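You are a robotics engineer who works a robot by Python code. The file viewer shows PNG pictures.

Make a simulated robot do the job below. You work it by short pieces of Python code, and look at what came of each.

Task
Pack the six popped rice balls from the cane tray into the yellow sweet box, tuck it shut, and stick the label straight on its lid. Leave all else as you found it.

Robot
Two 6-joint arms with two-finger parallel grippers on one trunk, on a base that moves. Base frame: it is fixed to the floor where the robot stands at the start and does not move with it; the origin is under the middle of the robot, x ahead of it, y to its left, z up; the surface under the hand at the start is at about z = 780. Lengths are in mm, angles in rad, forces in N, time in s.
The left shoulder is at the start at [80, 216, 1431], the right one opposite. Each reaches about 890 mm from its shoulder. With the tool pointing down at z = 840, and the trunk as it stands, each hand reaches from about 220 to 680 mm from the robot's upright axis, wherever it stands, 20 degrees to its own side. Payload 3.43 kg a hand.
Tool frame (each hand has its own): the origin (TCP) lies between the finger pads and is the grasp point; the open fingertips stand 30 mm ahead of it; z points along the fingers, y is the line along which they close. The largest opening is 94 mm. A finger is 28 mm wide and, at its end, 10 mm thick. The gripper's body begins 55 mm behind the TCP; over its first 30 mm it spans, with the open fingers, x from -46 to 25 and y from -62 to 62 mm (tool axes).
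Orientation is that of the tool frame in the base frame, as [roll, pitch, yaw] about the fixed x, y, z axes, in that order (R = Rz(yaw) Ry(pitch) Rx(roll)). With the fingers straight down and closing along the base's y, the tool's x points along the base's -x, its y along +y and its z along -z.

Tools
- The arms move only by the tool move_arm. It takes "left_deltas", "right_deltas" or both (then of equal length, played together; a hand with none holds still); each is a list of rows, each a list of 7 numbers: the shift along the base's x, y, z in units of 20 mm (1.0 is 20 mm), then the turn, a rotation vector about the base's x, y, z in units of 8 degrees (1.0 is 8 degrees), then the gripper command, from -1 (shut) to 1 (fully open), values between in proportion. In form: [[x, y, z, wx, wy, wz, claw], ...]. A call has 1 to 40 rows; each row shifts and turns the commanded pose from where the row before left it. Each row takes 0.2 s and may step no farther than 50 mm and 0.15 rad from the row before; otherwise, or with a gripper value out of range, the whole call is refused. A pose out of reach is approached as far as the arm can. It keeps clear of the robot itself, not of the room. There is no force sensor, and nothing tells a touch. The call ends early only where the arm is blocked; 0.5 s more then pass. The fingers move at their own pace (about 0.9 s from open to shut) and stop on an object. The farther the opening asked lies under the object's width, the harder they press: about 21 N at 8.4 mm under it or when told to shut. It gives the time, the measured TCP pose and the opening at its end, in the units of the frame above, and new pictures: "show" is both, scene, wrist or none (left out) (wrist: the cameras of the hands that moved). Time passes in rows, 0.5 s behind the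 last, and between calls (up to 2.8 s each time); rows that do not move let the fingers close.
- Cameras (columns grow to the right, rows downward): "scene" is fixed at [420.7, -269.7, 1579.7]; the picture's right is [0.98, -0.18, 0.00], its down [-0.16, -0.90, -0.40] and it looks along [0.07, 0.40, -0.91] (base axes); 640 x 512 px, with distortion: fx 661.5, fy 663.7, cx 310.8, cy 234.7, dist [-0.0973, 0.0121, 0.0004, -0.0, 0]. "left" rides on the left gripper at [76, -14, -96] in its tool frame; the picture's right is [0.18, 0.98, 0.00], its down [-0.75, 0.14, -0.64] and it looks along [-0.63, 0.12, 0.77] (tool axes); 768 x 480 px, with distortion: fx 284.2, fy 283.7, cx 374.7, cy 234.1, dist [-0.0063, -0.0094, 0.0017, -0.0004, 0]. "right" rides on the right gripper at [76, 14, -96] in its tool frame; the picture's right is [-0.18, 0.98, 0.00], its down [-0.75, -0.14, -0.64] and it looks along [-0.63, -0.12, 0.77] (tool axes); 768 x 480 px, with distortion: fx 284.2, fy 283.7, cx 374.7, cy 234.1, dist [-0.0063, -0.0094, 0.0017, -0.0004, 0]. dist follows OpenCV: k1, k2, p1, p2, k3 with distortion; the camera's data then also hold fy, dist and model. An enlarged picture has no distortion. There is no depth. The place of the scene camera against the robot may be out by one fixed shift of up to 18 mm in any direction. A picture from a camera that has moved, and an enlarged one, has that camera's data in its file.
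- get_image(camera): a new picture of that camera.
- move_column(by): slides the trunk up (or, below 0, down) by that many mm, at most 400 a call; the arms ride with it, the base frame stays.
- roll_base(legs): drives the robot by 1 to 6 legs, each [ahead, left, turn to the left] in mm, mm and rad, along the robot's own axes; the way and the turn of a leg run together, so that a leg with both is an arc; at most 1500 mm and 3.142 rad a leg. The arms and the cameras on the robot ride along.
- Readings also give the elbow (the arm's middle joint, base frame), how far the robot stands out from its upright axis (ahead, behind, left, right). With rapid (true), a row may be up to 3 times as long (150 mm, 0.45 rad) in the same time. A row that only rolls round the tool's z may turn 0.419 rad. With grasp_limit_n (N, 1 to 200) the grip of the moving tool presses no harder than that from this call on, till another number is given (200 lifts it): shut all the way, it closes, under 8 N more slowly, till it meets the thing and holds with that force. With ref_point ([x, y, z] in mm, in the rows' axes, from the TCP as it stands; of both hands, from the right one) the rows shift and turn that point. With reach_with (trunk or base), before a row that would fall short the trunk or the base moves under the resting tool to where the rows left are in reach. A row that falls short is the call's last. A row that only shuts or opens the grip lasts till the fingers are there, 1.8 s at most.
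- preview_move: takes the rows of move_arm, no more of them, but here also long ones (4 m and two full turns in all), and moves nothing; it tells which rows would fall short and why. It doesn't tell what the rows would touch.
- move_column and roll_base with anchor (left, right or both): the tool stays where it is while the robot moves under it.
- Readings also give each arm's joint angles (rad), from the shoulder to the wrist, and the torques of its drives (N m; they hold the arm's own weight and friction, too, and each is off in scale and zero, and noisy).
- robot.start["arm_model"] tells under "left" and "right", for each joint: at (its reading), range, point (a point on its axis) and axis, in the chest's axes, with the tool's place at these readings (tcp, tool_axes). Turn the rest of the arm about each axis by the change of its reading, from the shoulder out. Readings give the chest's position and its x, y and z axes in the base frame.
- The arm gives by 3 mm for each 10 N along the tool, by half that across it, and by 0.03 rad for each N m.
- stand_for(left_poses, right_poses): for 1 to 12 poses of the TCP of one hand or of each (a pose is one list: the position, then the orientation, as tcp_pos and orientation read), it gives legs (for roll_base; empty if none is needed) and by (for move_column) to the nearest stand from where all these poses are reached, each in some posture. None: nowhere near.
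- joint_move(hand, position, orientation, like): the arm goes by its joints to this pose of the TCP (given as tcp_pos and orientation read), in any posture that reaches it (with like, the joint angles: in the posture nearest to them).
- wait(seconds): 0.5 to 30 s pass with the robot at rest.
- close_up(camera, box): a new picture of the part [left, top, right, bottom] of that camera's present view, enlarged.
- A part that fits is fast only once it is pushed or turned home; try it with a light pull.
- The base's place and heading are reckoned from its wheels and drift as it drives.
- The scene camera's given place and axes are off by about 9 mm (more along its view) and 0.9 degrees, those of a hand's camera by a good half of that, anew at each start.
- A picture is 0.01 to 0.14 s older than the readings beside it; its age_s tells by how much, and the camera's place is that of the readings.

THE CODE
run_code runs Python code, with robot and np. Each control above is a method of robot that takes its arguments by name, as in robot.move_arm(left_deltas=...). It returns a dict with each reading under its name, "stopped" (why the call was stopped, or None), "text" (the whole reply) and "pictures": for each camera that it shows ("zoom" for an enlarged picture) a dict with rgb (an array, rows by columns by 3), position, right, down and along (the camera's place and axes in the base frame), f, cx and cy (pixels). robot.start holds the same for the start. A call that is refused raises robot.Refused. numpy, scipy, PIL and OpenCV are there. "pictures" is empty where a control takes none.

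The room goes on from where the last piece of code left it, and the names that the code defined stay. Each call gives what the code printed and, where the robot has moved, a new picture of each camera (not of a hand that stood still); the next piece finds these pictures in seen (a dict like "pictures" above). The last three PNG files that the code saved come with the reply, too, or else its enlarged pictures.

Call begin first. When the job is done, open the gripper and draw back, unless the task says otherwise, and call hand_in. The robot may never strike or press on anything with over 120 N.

Request:
begin()

```text
The code runs in /workdir/runs/start0.
clock: 0.0
left_tcp_pos: [466.7, 215.2, 973.2]
left_orientation: [3.141, 0.0, -3.14]
left_gripper_width: 94.1
left_joint angles: [-0.002, 0.131, 0.0, 1.88, 0.0, -2.011, 0.002]
left_joint torques: [-0.57, 10.68, -0.38, 6.82, -0.12, 0.09, -0.03]
left_elbow: [163.4, 215.9, 1076.8]
right_tcp_pos: [514.5, -299.2, 932.2]
right_orientation: [3.14, 0.0, 3.141]
right_gripper_width: 94.1
right_joint angles: [0.192, 0.251, 0.0, 1.583, 0.0, -1.833, -0.192]
right_joint torques: [-0.43, 13.53, 0.35, 6.73, -0.1, 0.07, 0.1]
right_elbow: [204.6, -240.0, 1089.7]
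trunk travel left (down, up): [-763.0, 77.0]
robot x, y, heading: [-2.4, 2.8, 0.003]
stands out: [560.0, 332.0, 304.0, 362.0]
chest position: [-0.3, -0.2, 1430.4]
chest axes: [[1.0, 0.0, -0.0002], [0.0, 1.0, 0.0], [0.0002, 0.0, 1.0]]
at 0 s; pictures: scene, right, left
```

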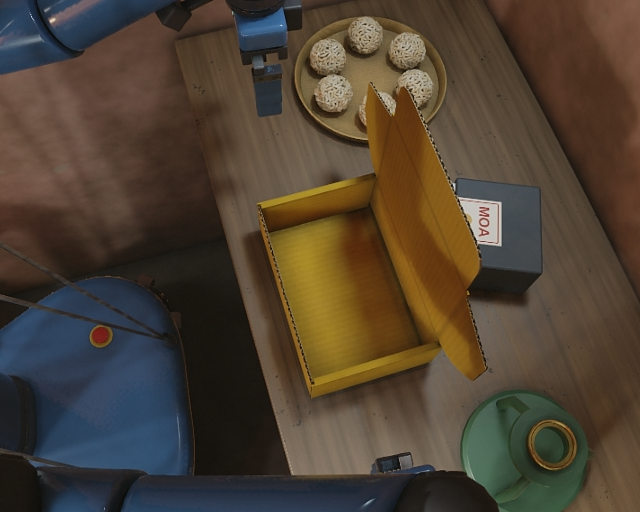

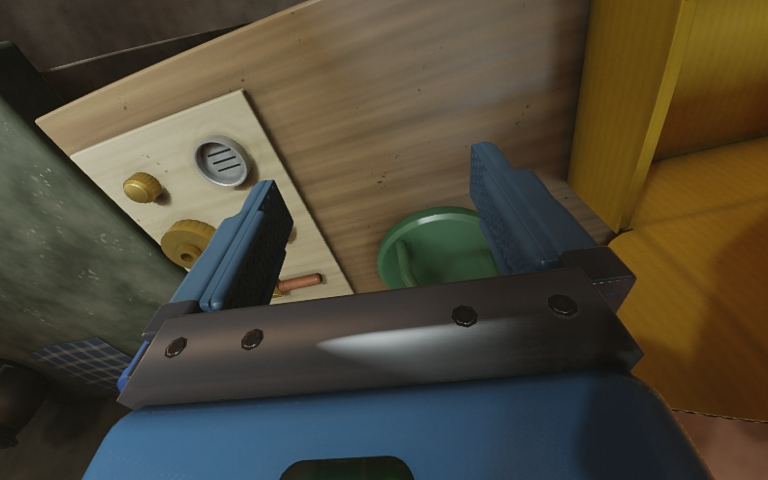

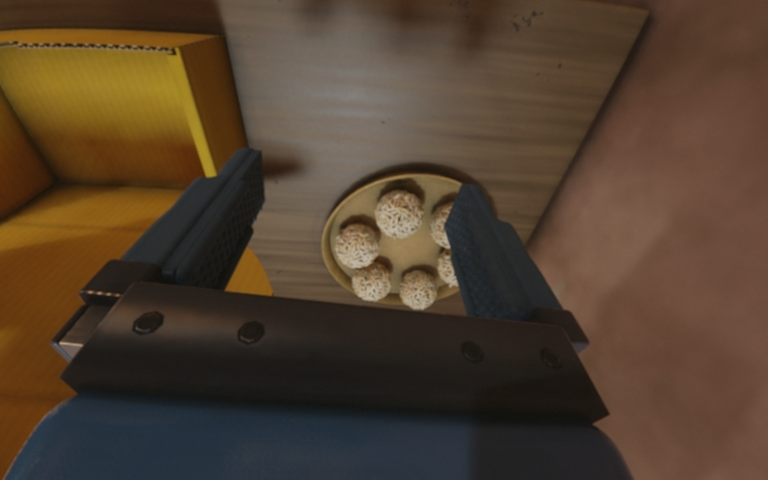

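```python
import numpy as np, cv2
from PIL import Image
print(robot.start.keys())
print({k:(v if k!='rgb' else v.shape) for k,v in robot.start['pictures']['scene'].items()})
print(robot.start['arm_model'])
r=robot.close_up(camera='scene',box=[240,60,560,400])
print(r['text'])
print({k:(v if k!='rgb' else v.shape) for k,v in r['pictures']['zoom'].items()})
Image.fromarray(r['pictures']['zoom']['rgb']).save('a.png')
r=robot.close_up(camera='scene',box=[430,160,570,300])
Image.fromarray(r['pictures']['zoom']['rgb']).save('b.png')
r=robot.close_up(camera='scene',box=[280,0,460,160])
Image.fromarray(r['pictures']['zoom']['rgb']).save('c.png')
```

```text
dict_keys(['stopped', 'text', 'clock', 'left_tcp_pos', 'left_orientation', 'left_gripper_width', 'left_joint angles', 'left_joint torques', 'left_elbow', 'right_tcp_pos', 'right_orientation', 'right_gripper_width', 'right_joint angles', 'right_joint torques', 'right_elbow', 'trunk travel left (down, up)', 'robot x, y, heading', 'stands out', 'chest position', 'chest axes', 'pictures', 'arm_model'])
{'position': array([ 420.7, -269.7, 1579.7]), 'right': array([ 0.9838, -0.1792,  0.    ]), 'down': array([-0.1639, -0.8999, -0.4042]), 'along': array([ 0.0724,  0.3976, -0.9147]), 'f': 661.5, 'cx': 310.8, 'cy': 234.7, 'fy': 663.7, 'dist': array([-0.0973,  0.0121,  0.0004, -0.    ,  0.    ]), 'model': 'radial', 'age_s': 0.098, 'rgb': (512, 640, 3)}
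{'left': {'at': [-0.00122, 0.13055, 0.0, 1.87972, 0.0, -2.0101, 0.00122], 'range': [[-1.8675, 1.8675], [-1.15192, 2.16421], [0.0, 0.0], [0.03491, 2.56563], [-2.86234, 2.86234], [-2.00713, 2.00713], [-3.00197, 3.00197]], 'point': [[79.7, 215.7, 102.1], [79.7, 215.7, 0.2], [93.9, 215.6, -107.6], [163.6, 215.5, -354.3], [271.3, 215.4, -344.5], [466.7, 215.2, -252.6], [466.8, 215.2, -322.6]], 'axis': [[-0.0002, 0.0, 1.0], [-0.0012, -1.0, 0.0], [0.0, 0.0, 0.0], [-0.0012, -1.0, 0.0], [-0.9049, 0.0011, -0.4256], [-0.0012, -1.0, 0.0], [-0.0003, 0.0, 1.0]], 'slides': [False, False, False, False, False, False, False], 'tcp': [466.8, 215.2, -457.6], 'tool_axes': [[-1.0, 0.0, -0.0003], [0.0, 1.0, 0.0], [0.0003, 0.0, -1.0]]}, 'right': {'at': [0.19146, 0.25045, 0.0, 1.58249, 0.0, -1.83294, -0.19129], 'range': [[-1.8675, 1.8675], [-1.15192, 2.16421], [0.0, 0.0], [0.03491, 2.56563], [-2.86234, 2.86234], [-2.00713, 2.00713], [-3.00197, 3.00197]], 'point': [[79.7, -215.6, 102.1], [79.7, -215.6, 0.2], [106.2, -220.7, -105.1], [203.2, -239.5, -341.7], [308.9, -260.0, -351.1], [513.7, -299.7, -295.1], [513.7, -299.7, -365.1]], 'axis': [[0.0002, 0.0, -1.0], [-0.1902, -0.9817, 0.0], [0.0, 0.0, 0.0], [-0.1902, -0.9817, 0.0], [0.9481, -0.1837, 0.2594], [-0.1902, -0.9817, 0.0], [0.0002, -0.0001, -1.0]], 'slides': [False, False, False, False, False, False, False], 'tcp': [513.7, -299.7, -500.1], 'tool_axes': [[-1.0, 0.0001, -0.0002], [0.0001, 1.0, -0.0001], [0.0002, -0.0001, -1.0]]}}
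1.48 times; it has an f, cx and cy of its own
{'position': array([ 420.7, -269.7, 1579.7]), 'right': array([ 0.9838, -0.1792,  0.    ]), 'down': array([-0.1639, -0.8999, -0.4042]), 'along': array([ 0.0724,  0.3976, -0.9147]), 'f': 979.0, 'cx': 184.4, 'cy': 263.3, 'age_s': 0.098, 'rgb': (512, 640, 3)}
at 0 s; pictures: a.png, b.png, c.png
```

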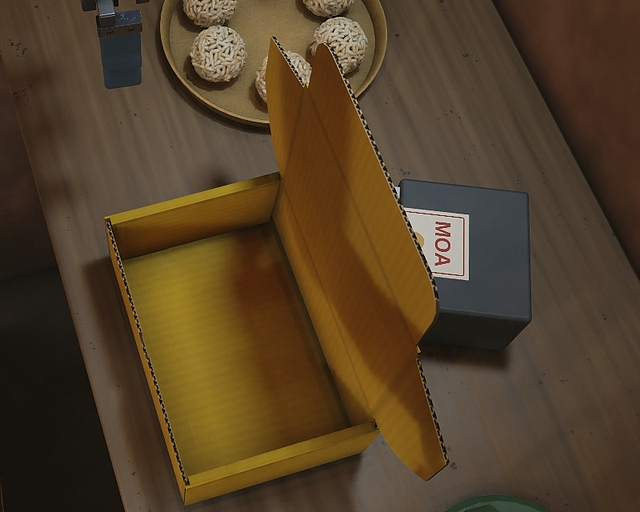

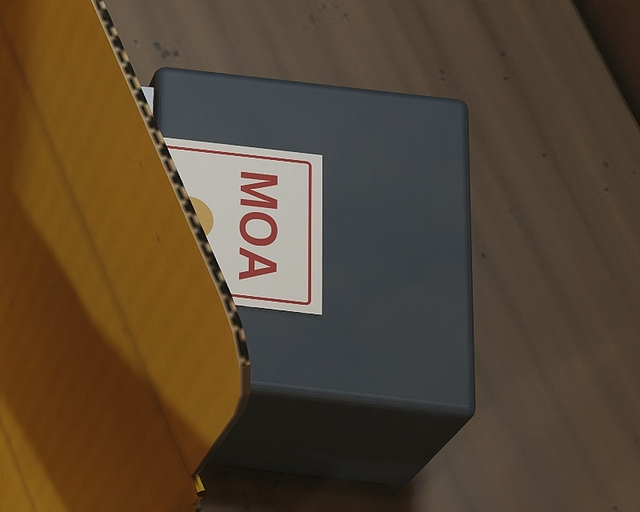

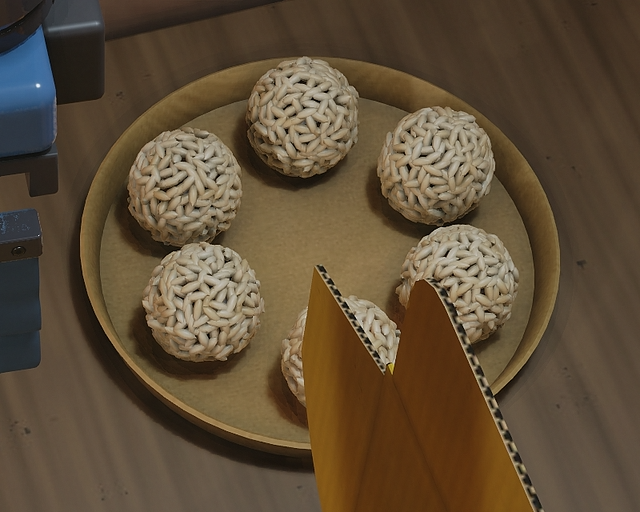

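```python
from scipy.spatial.transform import Rotation as Rot
import pickle, os
def ray(p,u,v):
    fx=p['f']; fy=p.get('fy',fx)
    if 'dist' in p and p['dist'] is not None:
        K=np.array([[fx,0,p['cx']],[0,fy,p['cy']],[0,0,1.]])
        xy=cv2.undistortPointsIter(np.array([[[u,v]]],float),K,np.array(p['dist'],float),None,None,(3,50,1e-9))[0,0]
    else:
        xy=[(u-p['cx'])/fx,(v-p['cy'])/fy]
    d=np.array(p['right'])*xy[0]+np.array(p['down'])*xy[1]+np.array(p['along'])
    return np.array(p['position'],float),d/np.linalg.norm(d)
def onz(p,u,v,z):
    o,d=ray(p,u,v); return o+d*(z-o[2])/d[2]
def proj(p,P):
    P=np.atleast_2d(np.array(P,float))-np.array(p['position'])
    c=np.stack([P@p['right'],P@p['down'],P@p['along']],1)
    x=c[:,0]/c[:,2];y=c[:,1]/c[:,2]
    fx=p['f']; fy=p.get('fy',fx)
    if 'dist' in p and p['dist'] is not None:
        k1,k2,p1,p2,k3=p['dist']; r2=x*x+y*y; g=1+k1*r2+k2*r2**2+k3*r2**3
        x,y=x*g+2*p1*x*y+p2*(r2+2*x*x), y*g+p1*(r2+2*y*y)+2*p2*x*y
    return np.stack([fx*x+p['cx'],fy*y+p['cy']],1)
def tri(obs):
    A=np.zeros((3,3));b=np.zeros(3);R=[]
    for p,u,v in obs:
        o,d=ray(p,u,v);M=np.eye(3)-np.outer(d,d);A+=M;b+=M@o;R.append((o,M))
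    X=np.linalg.solve(A,b)
    return X,[round(float(np.linalg.norm(M@(X-o))),1) for o,M in R]
np.set_printoptions(precision=1,suppress=True)
S0=robot.start['pictures']['scene'];L0=robot.start['pictures']['left'];R0=robot.start['pictures']['right']
print('rim FL',tri([(S0,259,205),(L0,180,48)]))
print('rim',[onz(S0,u,v,z) for u,v,z in [(259,205,850),(310,389,850),(440,345,850),(375,174,850)]])
print('floor',[onz(S0,u,v,782) for u,v in [(312,397),(369,207),(435,360)]])
for a,b in [((333,93),(399,213)),((413,87),(371,282)),((407,50),(419,288)),((378,110),(357,245))]:
    print(tri([(S0,*a),(L0,*b)]))
print('table corner',tri([(S0,175,41),(L0,649,10)]))
for n,p in (('s',S0),('l',L0),('r',R0)):
    Image.fromarray(p['rgb']).resize((p['rgb'].shape[1]*2,p['rgb'].shape[0]*2),Image.LANCZOS).save(n+'.png')
```

```text
rim FL (array([428.5,  89.3, 870.3]), [5.8, 5.8])
rim [array([422.8,  98.1, 850. ]), array([ 444.5, -134.1,  850. ]), array([ 597.8, -112.3,  850. ]), array([572.9, 114.9, 850. ])]
floor [array([ 447.4, -131.3,  782. ]), array([568.1, 102.9, 782. ]), array([ 603.5, -114.7,  782. ])]
(array([547.4, 253.3, 841.6]), [1.8, 1.8])
(array([656.9, 244.8, 840.1]), [1.4, 1.4])
(array([665. , 310.1, 835.1]), [0.4, 0.4])
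(array([602.6, 219.3, 835.9]), [1.7, 1.7])
table corner (array([348.3, 401.2, 813.8]), [8.6, 8.6])
at 0 s; pictures: s.png, l.png, r.png
```

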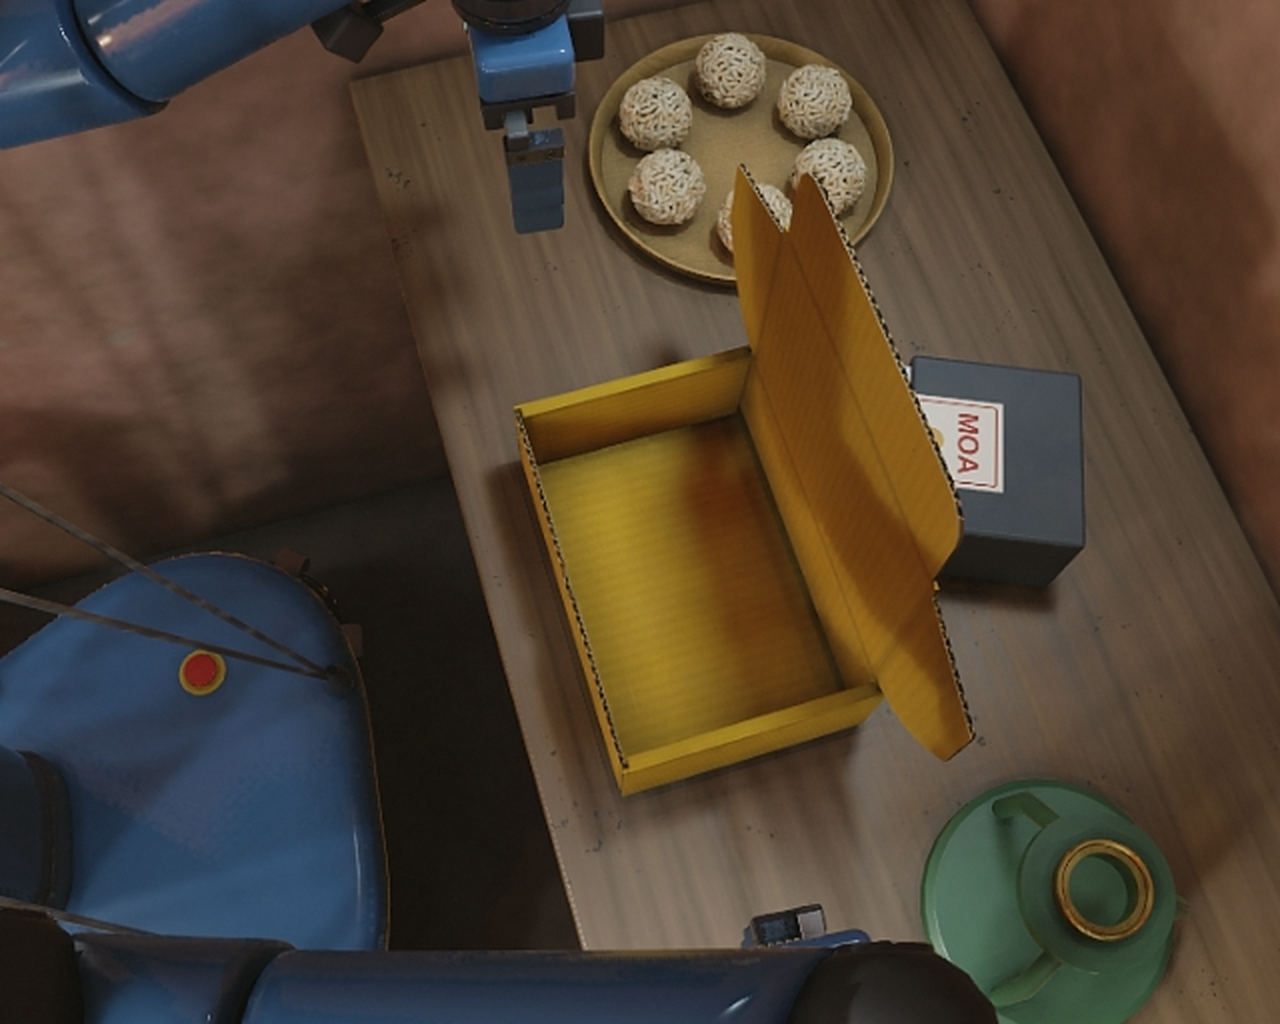

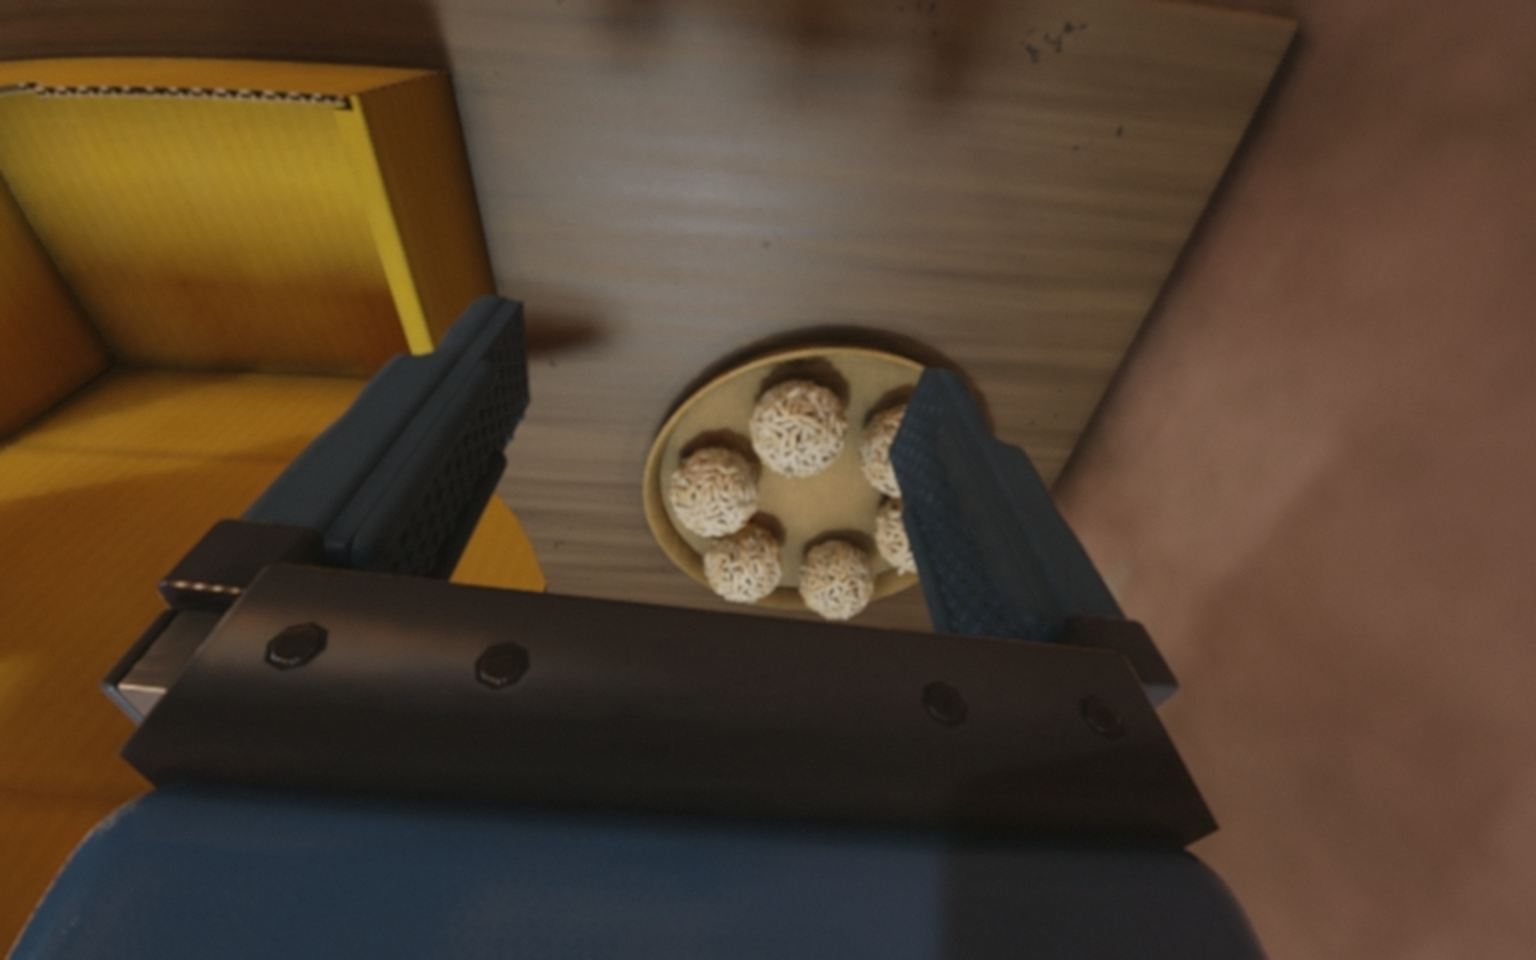

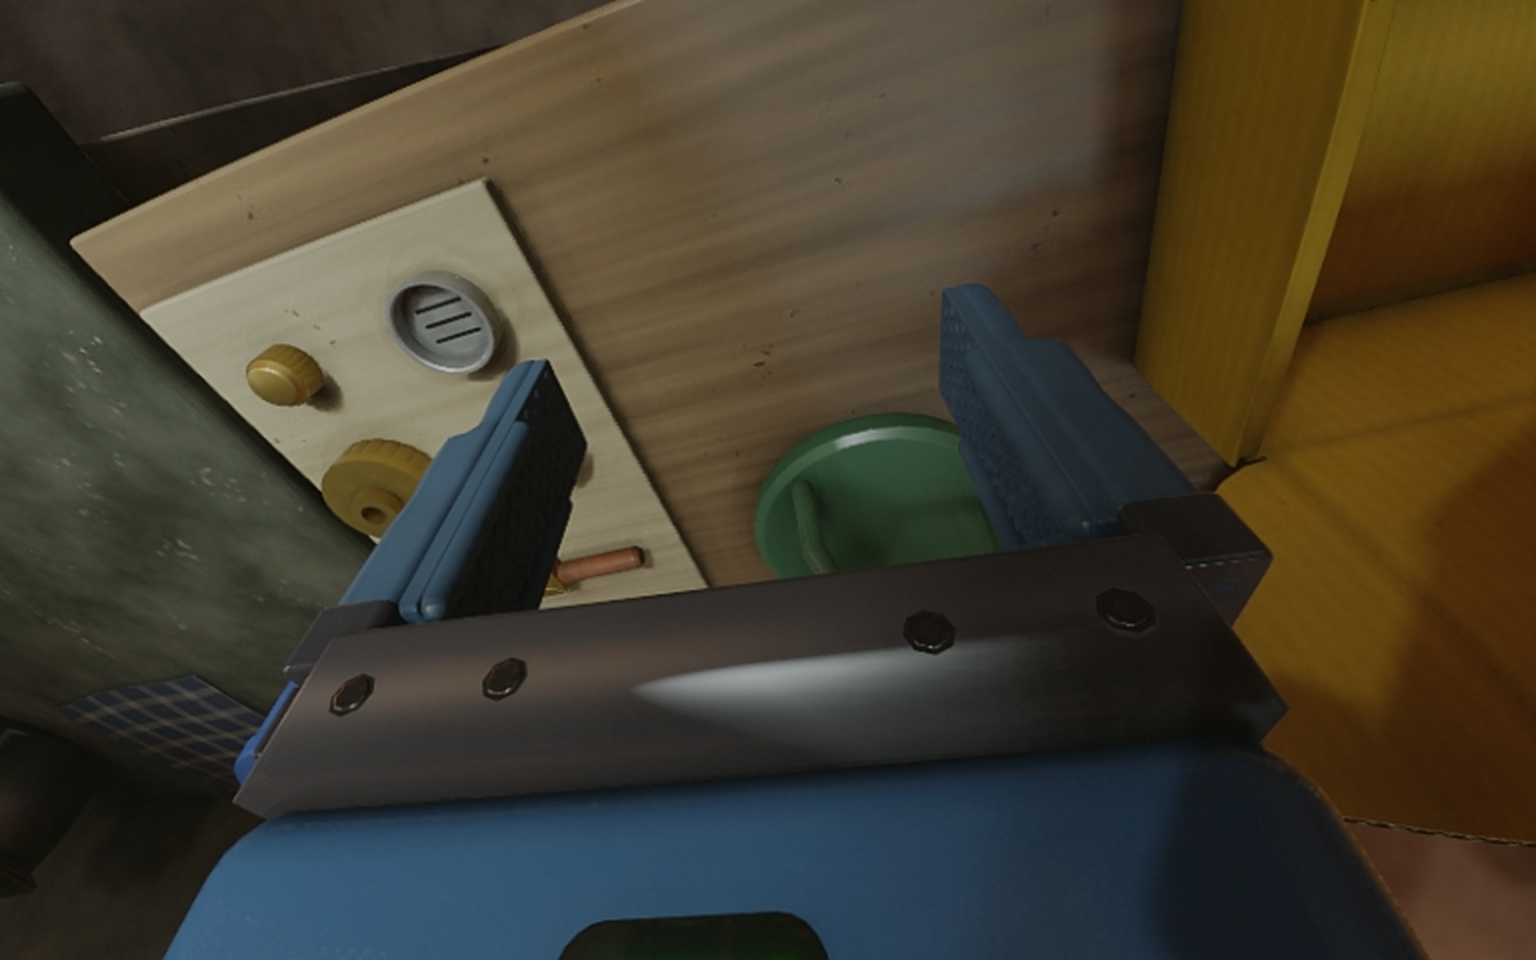

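```python
RD=np.array([[-1,0,0],[0,1,0],[0,0,-1.]])
def Rz(a): return Rot.from_euler('z',a,degrees=True).as_matrix()
def Ry(a): return Rot.from_euler('y',a,degrees=True).as_matrix()
def Rx(a): return Rot.from_euler('x',a,degrees=True).as_matrix()
ST={'last':robot.start,'grip':{'left':1.0,'right':1.0}}
def upd(r):
    if 'left_tcp_pos' in r: ST['last']=r
    return r
def pose(h):
    r=ST['last']; return np.array(r[h+'_tcp_pos'],float),Rot.from_euler('xyz',r[h+'_orientation']).as_matrix()
def g(w): return float(np.clip(w/47.0-1,-1,1))
def mkrows(h,wps,step=25,astep=0.1,start=None):
    # wps: list of (pos,R,grip[,n])
    p,R=start if start is not None else pose(h); gr=ST['grip'][h]; rows=[]
    for w in wps:
        p2=p if w[0] is None else np.array(w[0],float); R2=R if w[1] is None else w[1]
        g2=gr if len(w)<3 or w[2] is None else w[2]
        rv=Rot.from_matrix(R2@R.T).as_rotvec()
        n=int(max(1,np.ceil(np.linalg.norm(p2-p)/step),np.ceil(np.linalg.norm(rv)/astep)))
        if len(w)>3: n=w[3]
        for i in range(n): rows.append(list((p2-p)/n/20)+list(rv/n/np.radians(8))+[g2])
        p,R,gr=p2,R2,g2
    return [[float(x) for x in r] for r in rows],gr
def status(r,hs=('left','right')):
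    for h in hs:
        print(h,np.array(r[h+'_tcp_pos']),'rpy',np.degrees(r[h+'_orientation']),'w',r[h+'_gripper_width'],'q',np.round(r[h+'_joint angles'],2).tolist(),'T',r[h+'_joint torques'])
    if r.get('stopped'): print('STOPPED',r['stopped'])
def go(h,wps,step=25,astep=0.1,show='none',quiet=False,**kw):
    rows,gr=mkrows(h,wps,step,astep)
    for i in range(0,len(rows),40):
        r=upd(robot.move_arm(**{h+'_deltas':rows[i:i+40]},show=show if i+40>=len(rows) else 'none',**kw))
        ST['grip'][h]=rows[min(i+39,len(rows)-1)][6]
        if r.get('stopped'): break
    if not quiet or r.get('stopped'): status(r,(h,))
    return r
def prev(h,wps,step=25,astep=0.1):
    rows,gr=mkrows(h,wps,step,astep)
    r=robot.preview_move(**{h+'_deltas':rows}); print(r['text']); return r
PICS={}
def snap(cam,name,scale=2,save=True):
    p=robot.get_image(camera=cam)['pictures'][cam]; PICS[name]=p
    if save: sv(p,name,scale)
    return p
def sv(p,name,scale=2,box=None):
    im=Image.fromarray(p['rgb'])
    if box: im=im.crop(box)
    im.resize((int(im.width*scale),int(im.height*scale)),Image.LANCZOS).save(name+'.png')
def zoom(cam,box,name):
    p=robot.close_up(camera=cam,box=[int(b) for b in box])['pictures']['zoom']; PICS[name]=p; Image.fromarray(p['rgb']).save(name+'.png'); return p
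prev('left',[([500,230,1080],Ry(-20)@RD)])
prev('left',[([500,230,1080],RD)])
prev('left',[([600,230,1080],RD)])
```

```text
every row is in reach
left hand would fall short: row 1, 2, 3, 4, 5 (row 1: joint 5 at its end (1 is at the shoulder); short by 21.0 mm and 0.0 rad; no clear posture reaches the last pose from here; it does with the base -141.0 mm ahead and 141.0 to the left; it does with the tool turned by [0.367, -0.367, 0.0] rad about the base axes; with reach_with the robot looks for a place from which the rows are in reach)
left hand would fall short: row 1, 2, 3, 4, 5, 6, 7 (row 1: joint 5 at its end (1 is at the shoulder); short by 19.0 mm and 0.0 rad; the last pose is in reach with the trunk moved by 50.0 mm; with reach_with the robot looks for a place from which the rows are in reach)
at 0 s; pictures: scene
```

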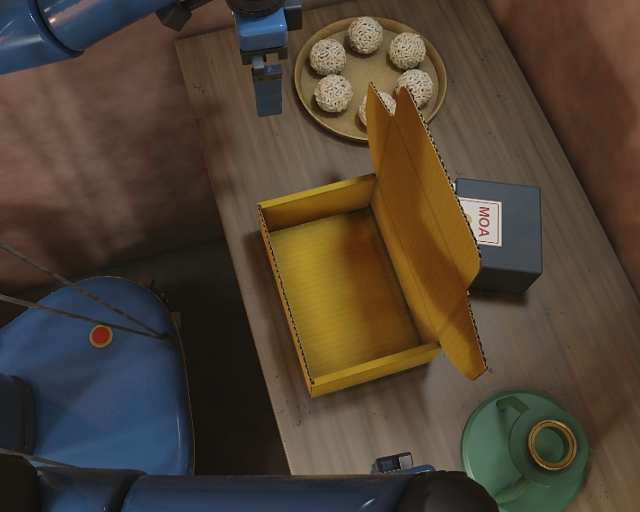

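```python
r=upd(robot.move_column(by=70)); status(r)
snap('left','l1')
go('left',[([440,100,1040],Ry(-5)@RD)])
snap('left','l2')
go('left',[([430,-10,1040],Ry(-5)@RD)])
snap('left','l3')
```

```text
left [ 467.7  215.9 1042.5] rpy [ 180.     0.  -179.9] w 94.1 q [0.0, 0.13, 0.0, 1.88, 0.0, -2.01, 0.0] T [-0.31, 10.99, -0.58, 7.06, -0.13, 0.05, -0.02]
right [ 513.6 -299.6  998.9] rpy [179.9  -0.1 180. ] w 94.1 q [0.19, 0.25, 0.0, 1.58, 0.0, -1.83, -0.19] T [-0.37, 14.18, 0.4, 6.76, -0.12, -0.08, 0.13]
left [ 438.   100.3 1040.6] rpy [ 179.7    4.9 -179.9] w 94.1 q [-0.33, 0.06, 0.0, 1.96, -0.04, -1.94, 0.32] T [-0.09, 9.71, -0.4, 6.7, -0.11, 0.35, -0.05]
left [ 431.4  -10.5 1041. ] rpy [-179.7    5.3  179.6] w 94.1 q [-0.6, 0.17, 0.0, 1.82, -0.05, -1.91, 0.57] T [0.04, 11.09, -0.56, 7.24, -0.09, 0.32, -0.06]
at 4 s; pictures: scene, right, left, l1.png, l2.png, l3.png
```

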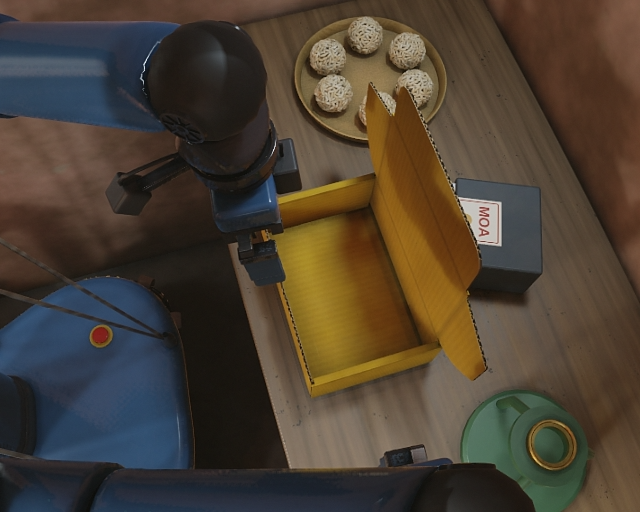

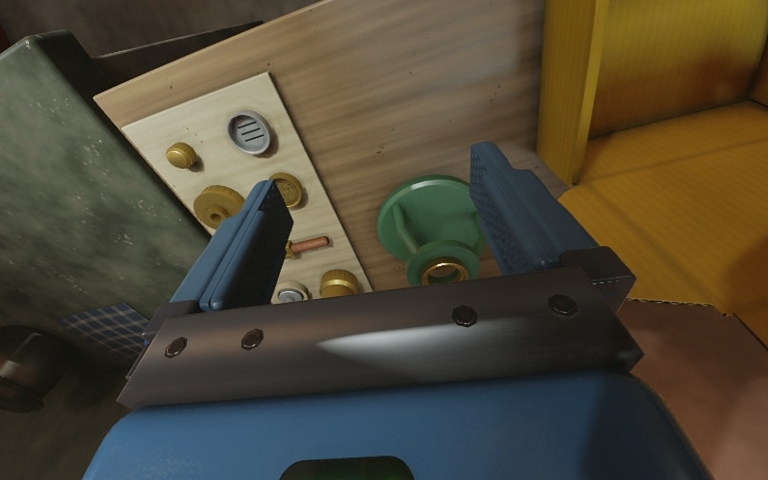

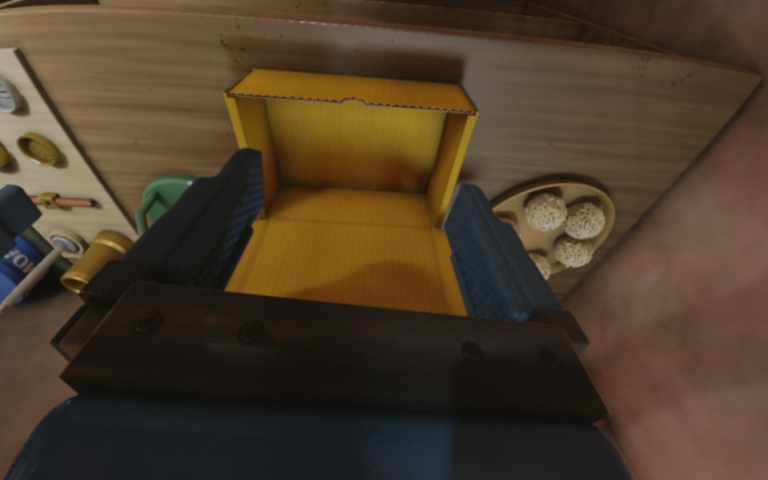

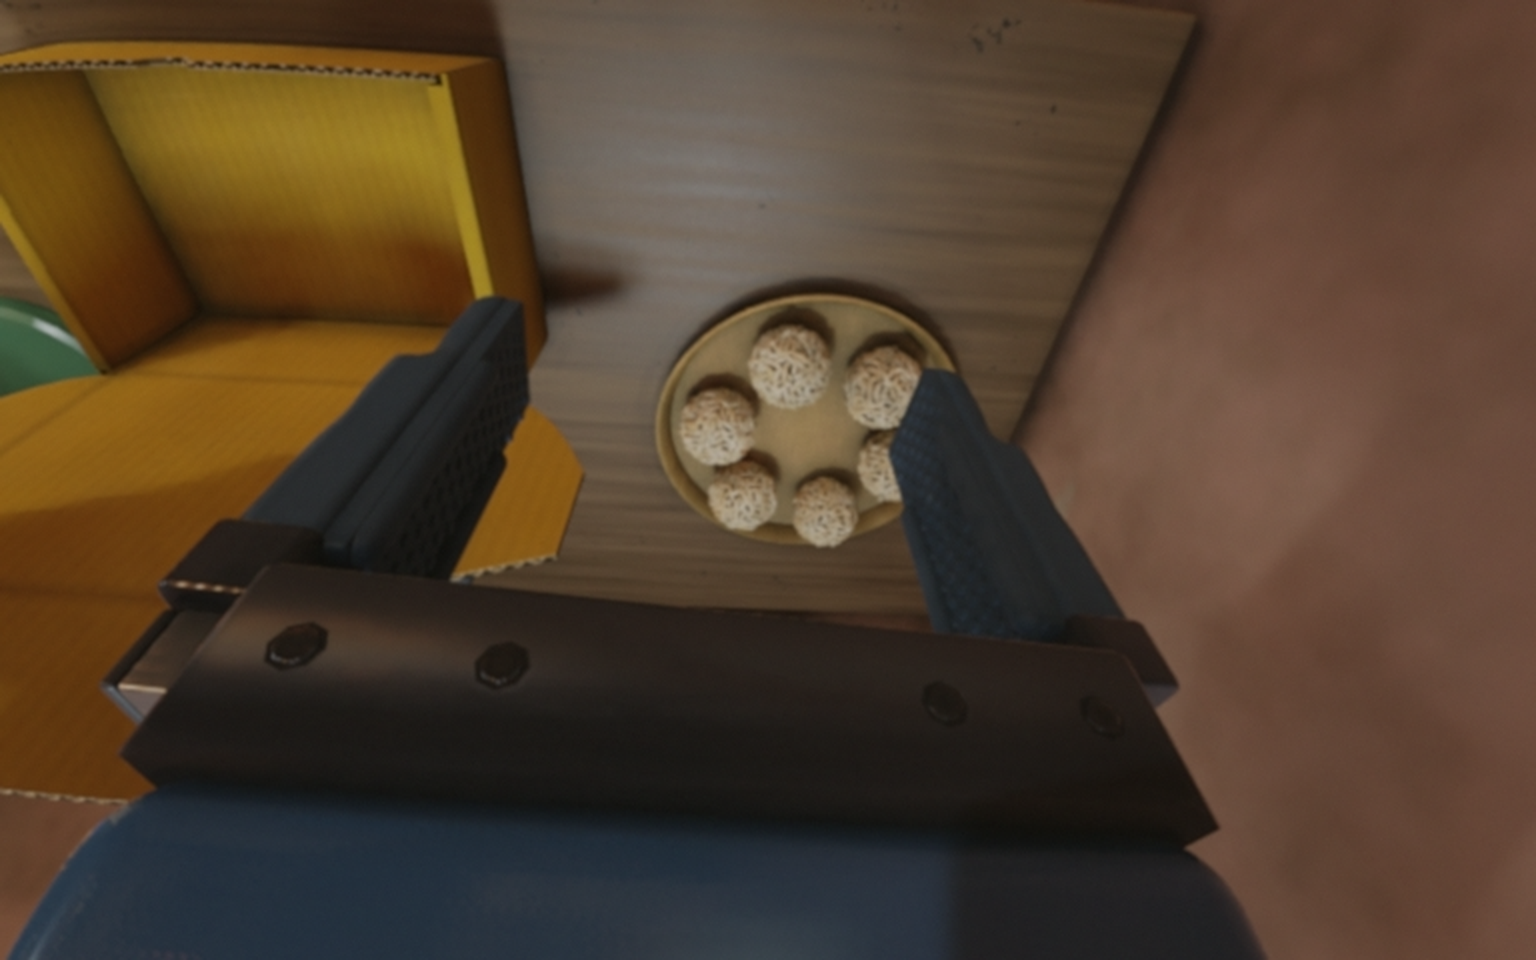

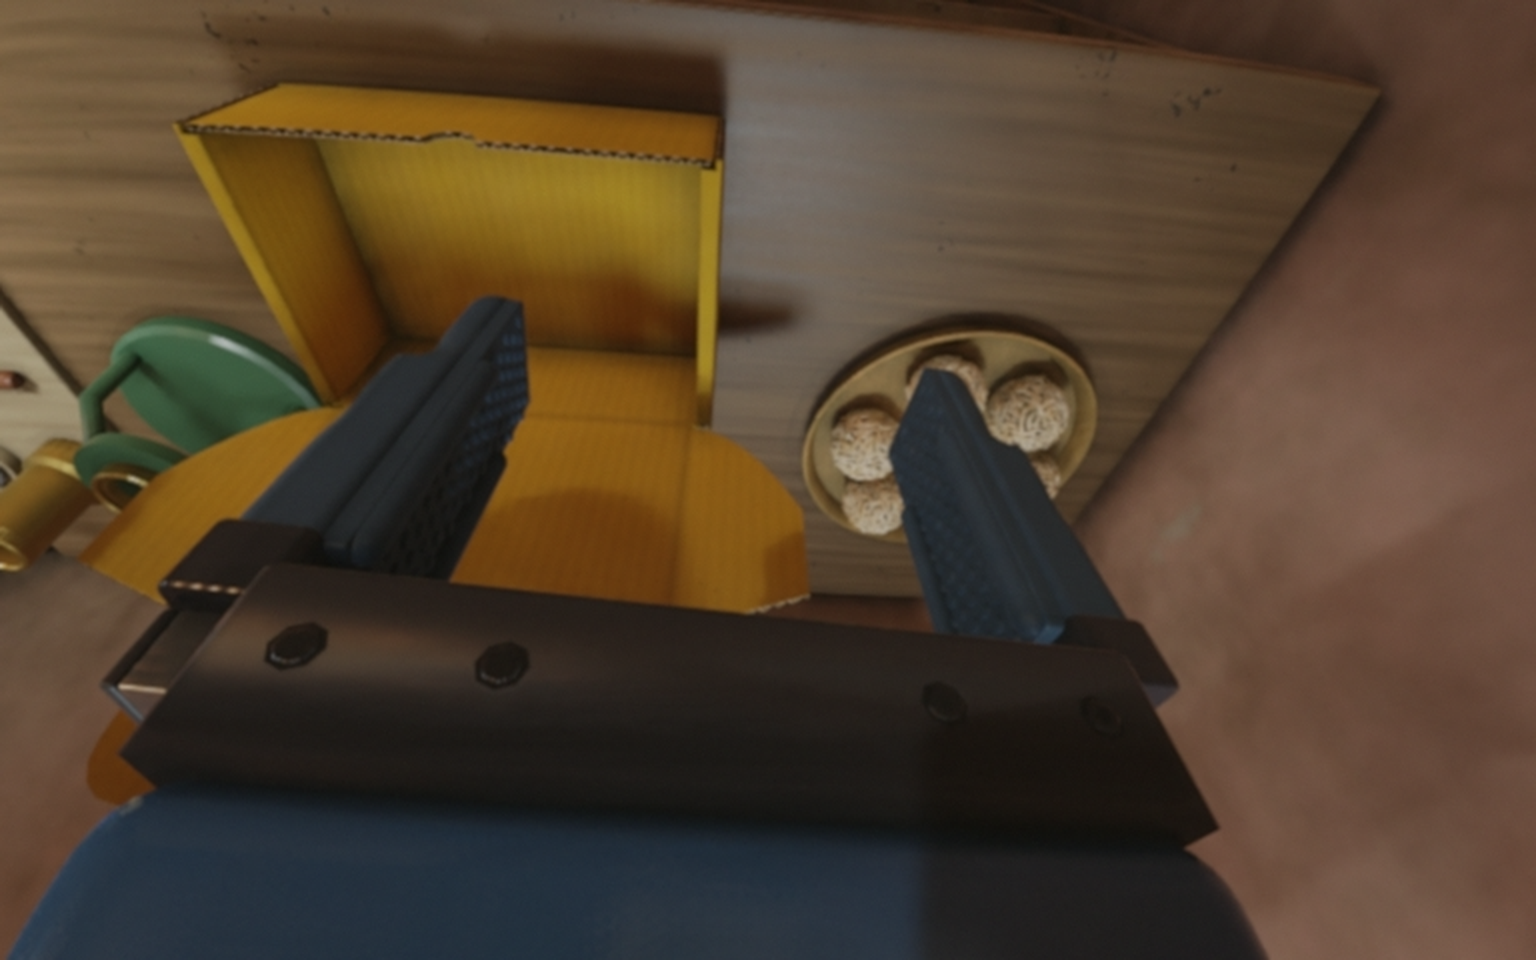

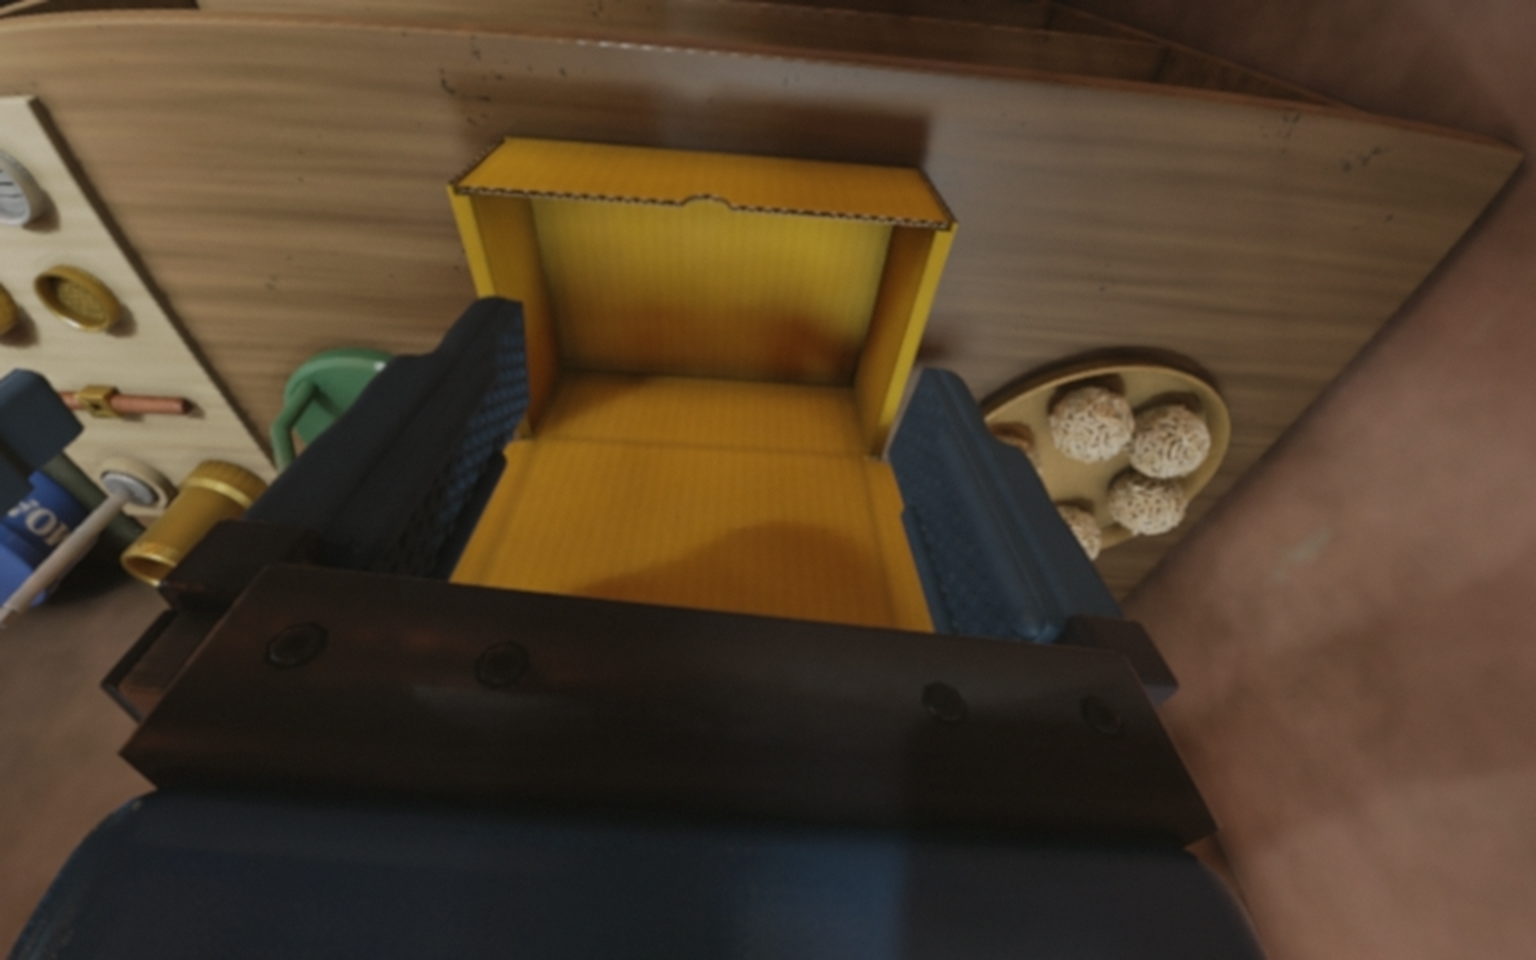

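```python
PICS['s0']=S0;PICS['l0']=L0;PICS['r0']=R0;PICS['r1']=seen['right']
def h2(x,y): return (x/2-.25,y/2-.25)
OBS={
'TC':{'l0':h2(1299,20),'l1':h2(1196,15),'l2':h2(1381,90),'l3':h2(1526,152),'s0':h2(350,82)},
'FL':{'l0':h2(356,96),'l1':h2(447,73),'l2':h2(722,159),'l3':h2(957,223),'s0':h2(515,408)},
'FLb':{'l0':h2(447,71),'l1':h2(499,59),'l2':h2(720,117),'l3':h2(919,169)},
'FR':{'l2':h2(174,124),'l3':h2(447,186),'s0':h2(620,772)},
'FRb':{'l2':h2(279,84),'l3':h2(506,138),'s0':h2(623,795)},
'BL':{'l2':h2(711,428),'l3':h2(884,459),'s0':h2(750,347)},
'BRi':{'l1':h2(105,372),'l2':h2(335,403),'l3':h2(528,437)},
'fBR':{'l0':h2(113,363),'l1':h2(201,312),'l2':h2(391,335),'l3':h2(562,369)},
'fBL':{'l3':h2(853,386),'s0':h2(740,412),'r1':(750,100)},
'LFtip':{'l1':h2(557,556),'l2':h2(808,597),'s0':h2(742,166)},
'sp1':{'l0':h2(1119,131),'l1':h2(1053,108),'l2':h2(1233,167),'l3':h2(1389,217)},
'b1':{'l0':h2(798,427),'l1':h2(789,366),'l3':h2(1091,423),'s0':h2(666,187)},
'b2':{'l1':h2(884,387),'l2':h2(1028,412),'l3':h2(1169,441),'s0':h2(656,113)},
'b3':{'l3':h2(1147,501),'s0':h2(730,70)},
'b4':{'l0':h2(837,579),'l1':h2(825,511),'s0':h2(814,101)},
'b5':{'l0':h2(743,563),'l1':h2(742,495),'l2':h2(873,503),'s0':h2(829,175)},
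'b6':{'l0':h2(714,491),'l1':h2(718,426),'l2':h2(866,444)},
}
for k,o in OBS.items():
    ol=[(PICS[n],*uv) for n,uv in o.items() if n[0]=='l']
    print(k, tri(ol) if len(ol)>1 else '', '| all',tri([(PICS[n],*uv) for n,uv in o.items()]))
```

```text
TC (array([350.9, 426.2, 774.8]), [0.8, 0.6, 1.1, 1.3]) | all (array([348.2, 424.7, 779.7]), [3.6, 4.0, 4.5, 2.7, 14.3])
FL (array([435.5,  83.7, 859.6]), [1.3, 1.0, 1.3, 0.6]) | all (array([430.9,  86. , 868.9]), [4.3, 4.3, 3.2, 5.4, 10.7])
FLb (array([436.6,  80. , 783.6]), [0.7, 0.5, 1.5, 1.3]) | all (array([436.6,  80. , 783.6]), [0.7, 0.5, 1.5, 1.3])
FR (array([ 459.6, -146.6,  866. ]), [0.1, 0.1]) | all (array([ 449.4, -135.6,  883.6]), [5.0, 3.4, 5.8])
FRb (array([ 458.3, -143. ,  796.4]), [0.1, 0.1]) | all (array([ 450.5, -135.4,  812.3]), [4.2, 2.7, 5.2])
BL (array([580.9,  99.3, 868.8]), [0.4, 0.4]) | all (array([566.8,  96.1, 884.4]), [2.4, 4.0, 2.0])
BRi (array([ 611.5, -125.9,  863.8]), [1.3, 1.1, 0.5]) | all (array([ 611.5, -125.9,  863.8]), [1.3, 1.1, 0.5])
fBR (array([ 608. , -122.6,  793.1]), [0.7, 1.3, 2.0, 0.7]) | all (array([ 608. , -122.6,  793.1]), [0.7, 1.3, 2.0, 0.7])
fBL  | all (array([573.2,  88.4, 798.6]), [5.1, 10.6, 6.7])
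LFtip (array([587.7, 154.9, 976.4]), [0.1, 0.1]) | all (array([568.1, 154.1, 989.2]), [5.7, 5.0, 3.6])
sp1 (array([404.8, 373.7, 776.1]), [1.0, 0.1, 1.2, 1.0]) | all (array([404.8, 373.7, 776.1]), [1.0, 0.1, 1.2, 1.0])
b1 (array([569.3, 261.6, 810.7]), [1.2, 0.4, 1.7]) | all (array([554.9, 255.3, 829.8]), [2.7, 4.6, 9.1, 8.2])
b2 (array([572.8, 327.4, 809.9]), [1.3, 2.1, 1.6]) | all (array([558.8, 315.9, 829.6]), [5.5, 5.1, 6.2, 8.6])
b3  | all (array([614.7, 340.3, 833. ]), [7.9, 7.9])
b4 (array([684.5, 316.4, 820.2]), [0.1, 0.1]) | all (array([664.4, 308.4, 838.9]), [1.1, 2.3, 1.2])
b5 (array([694.5, 252.1, 805.3]), [1.9, 0.9, 1.2]) | all (array([662. , 243.9, 835.9]), [2.9, 4.3, 8.1, 3.3])
b6 (array([629.3, 222.8, 806.7]), [1.5, 0.6, 1.2]) | all (array([629.3, 222.8, 806.7]), [1.5, 0.6, 1.2])
at 4 s; pictures: none, as the robot has not moved
```

```python
go('left',[([450,230,1040],Ry(-5)@RD),([520,270,1030],Rz(-30)@RD)])
snap('left','l4')
go('left',[([660,280,1030],Rz(-75)@RD)])
snap('left','l5')
snap('scene','s1')
```

```text
left [ 521.6  270.9 1027.8] rpy [180.   -0.2 150.3] w 94.1 q [0.12, 0.27, 0.0, 1.64, -0.0, -1.92, -0.64] T [-0.86, 12.86, -0.45, 7.18, -0.25, 0.1, 0.04]
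left [ 658.5  280.1 1031.8] rpy [179.9   0.2 104.9] w 94.1 q [0.11, 0.7, 0.0, 0.95, 0.0, -1.65, -1.42] T [-0.32, 19.76, -0.63, 7.31, -0.18, 0.12, 0.04]
at 10 s; pictures: scene, left, l4.png, l5.png, s1.png
```

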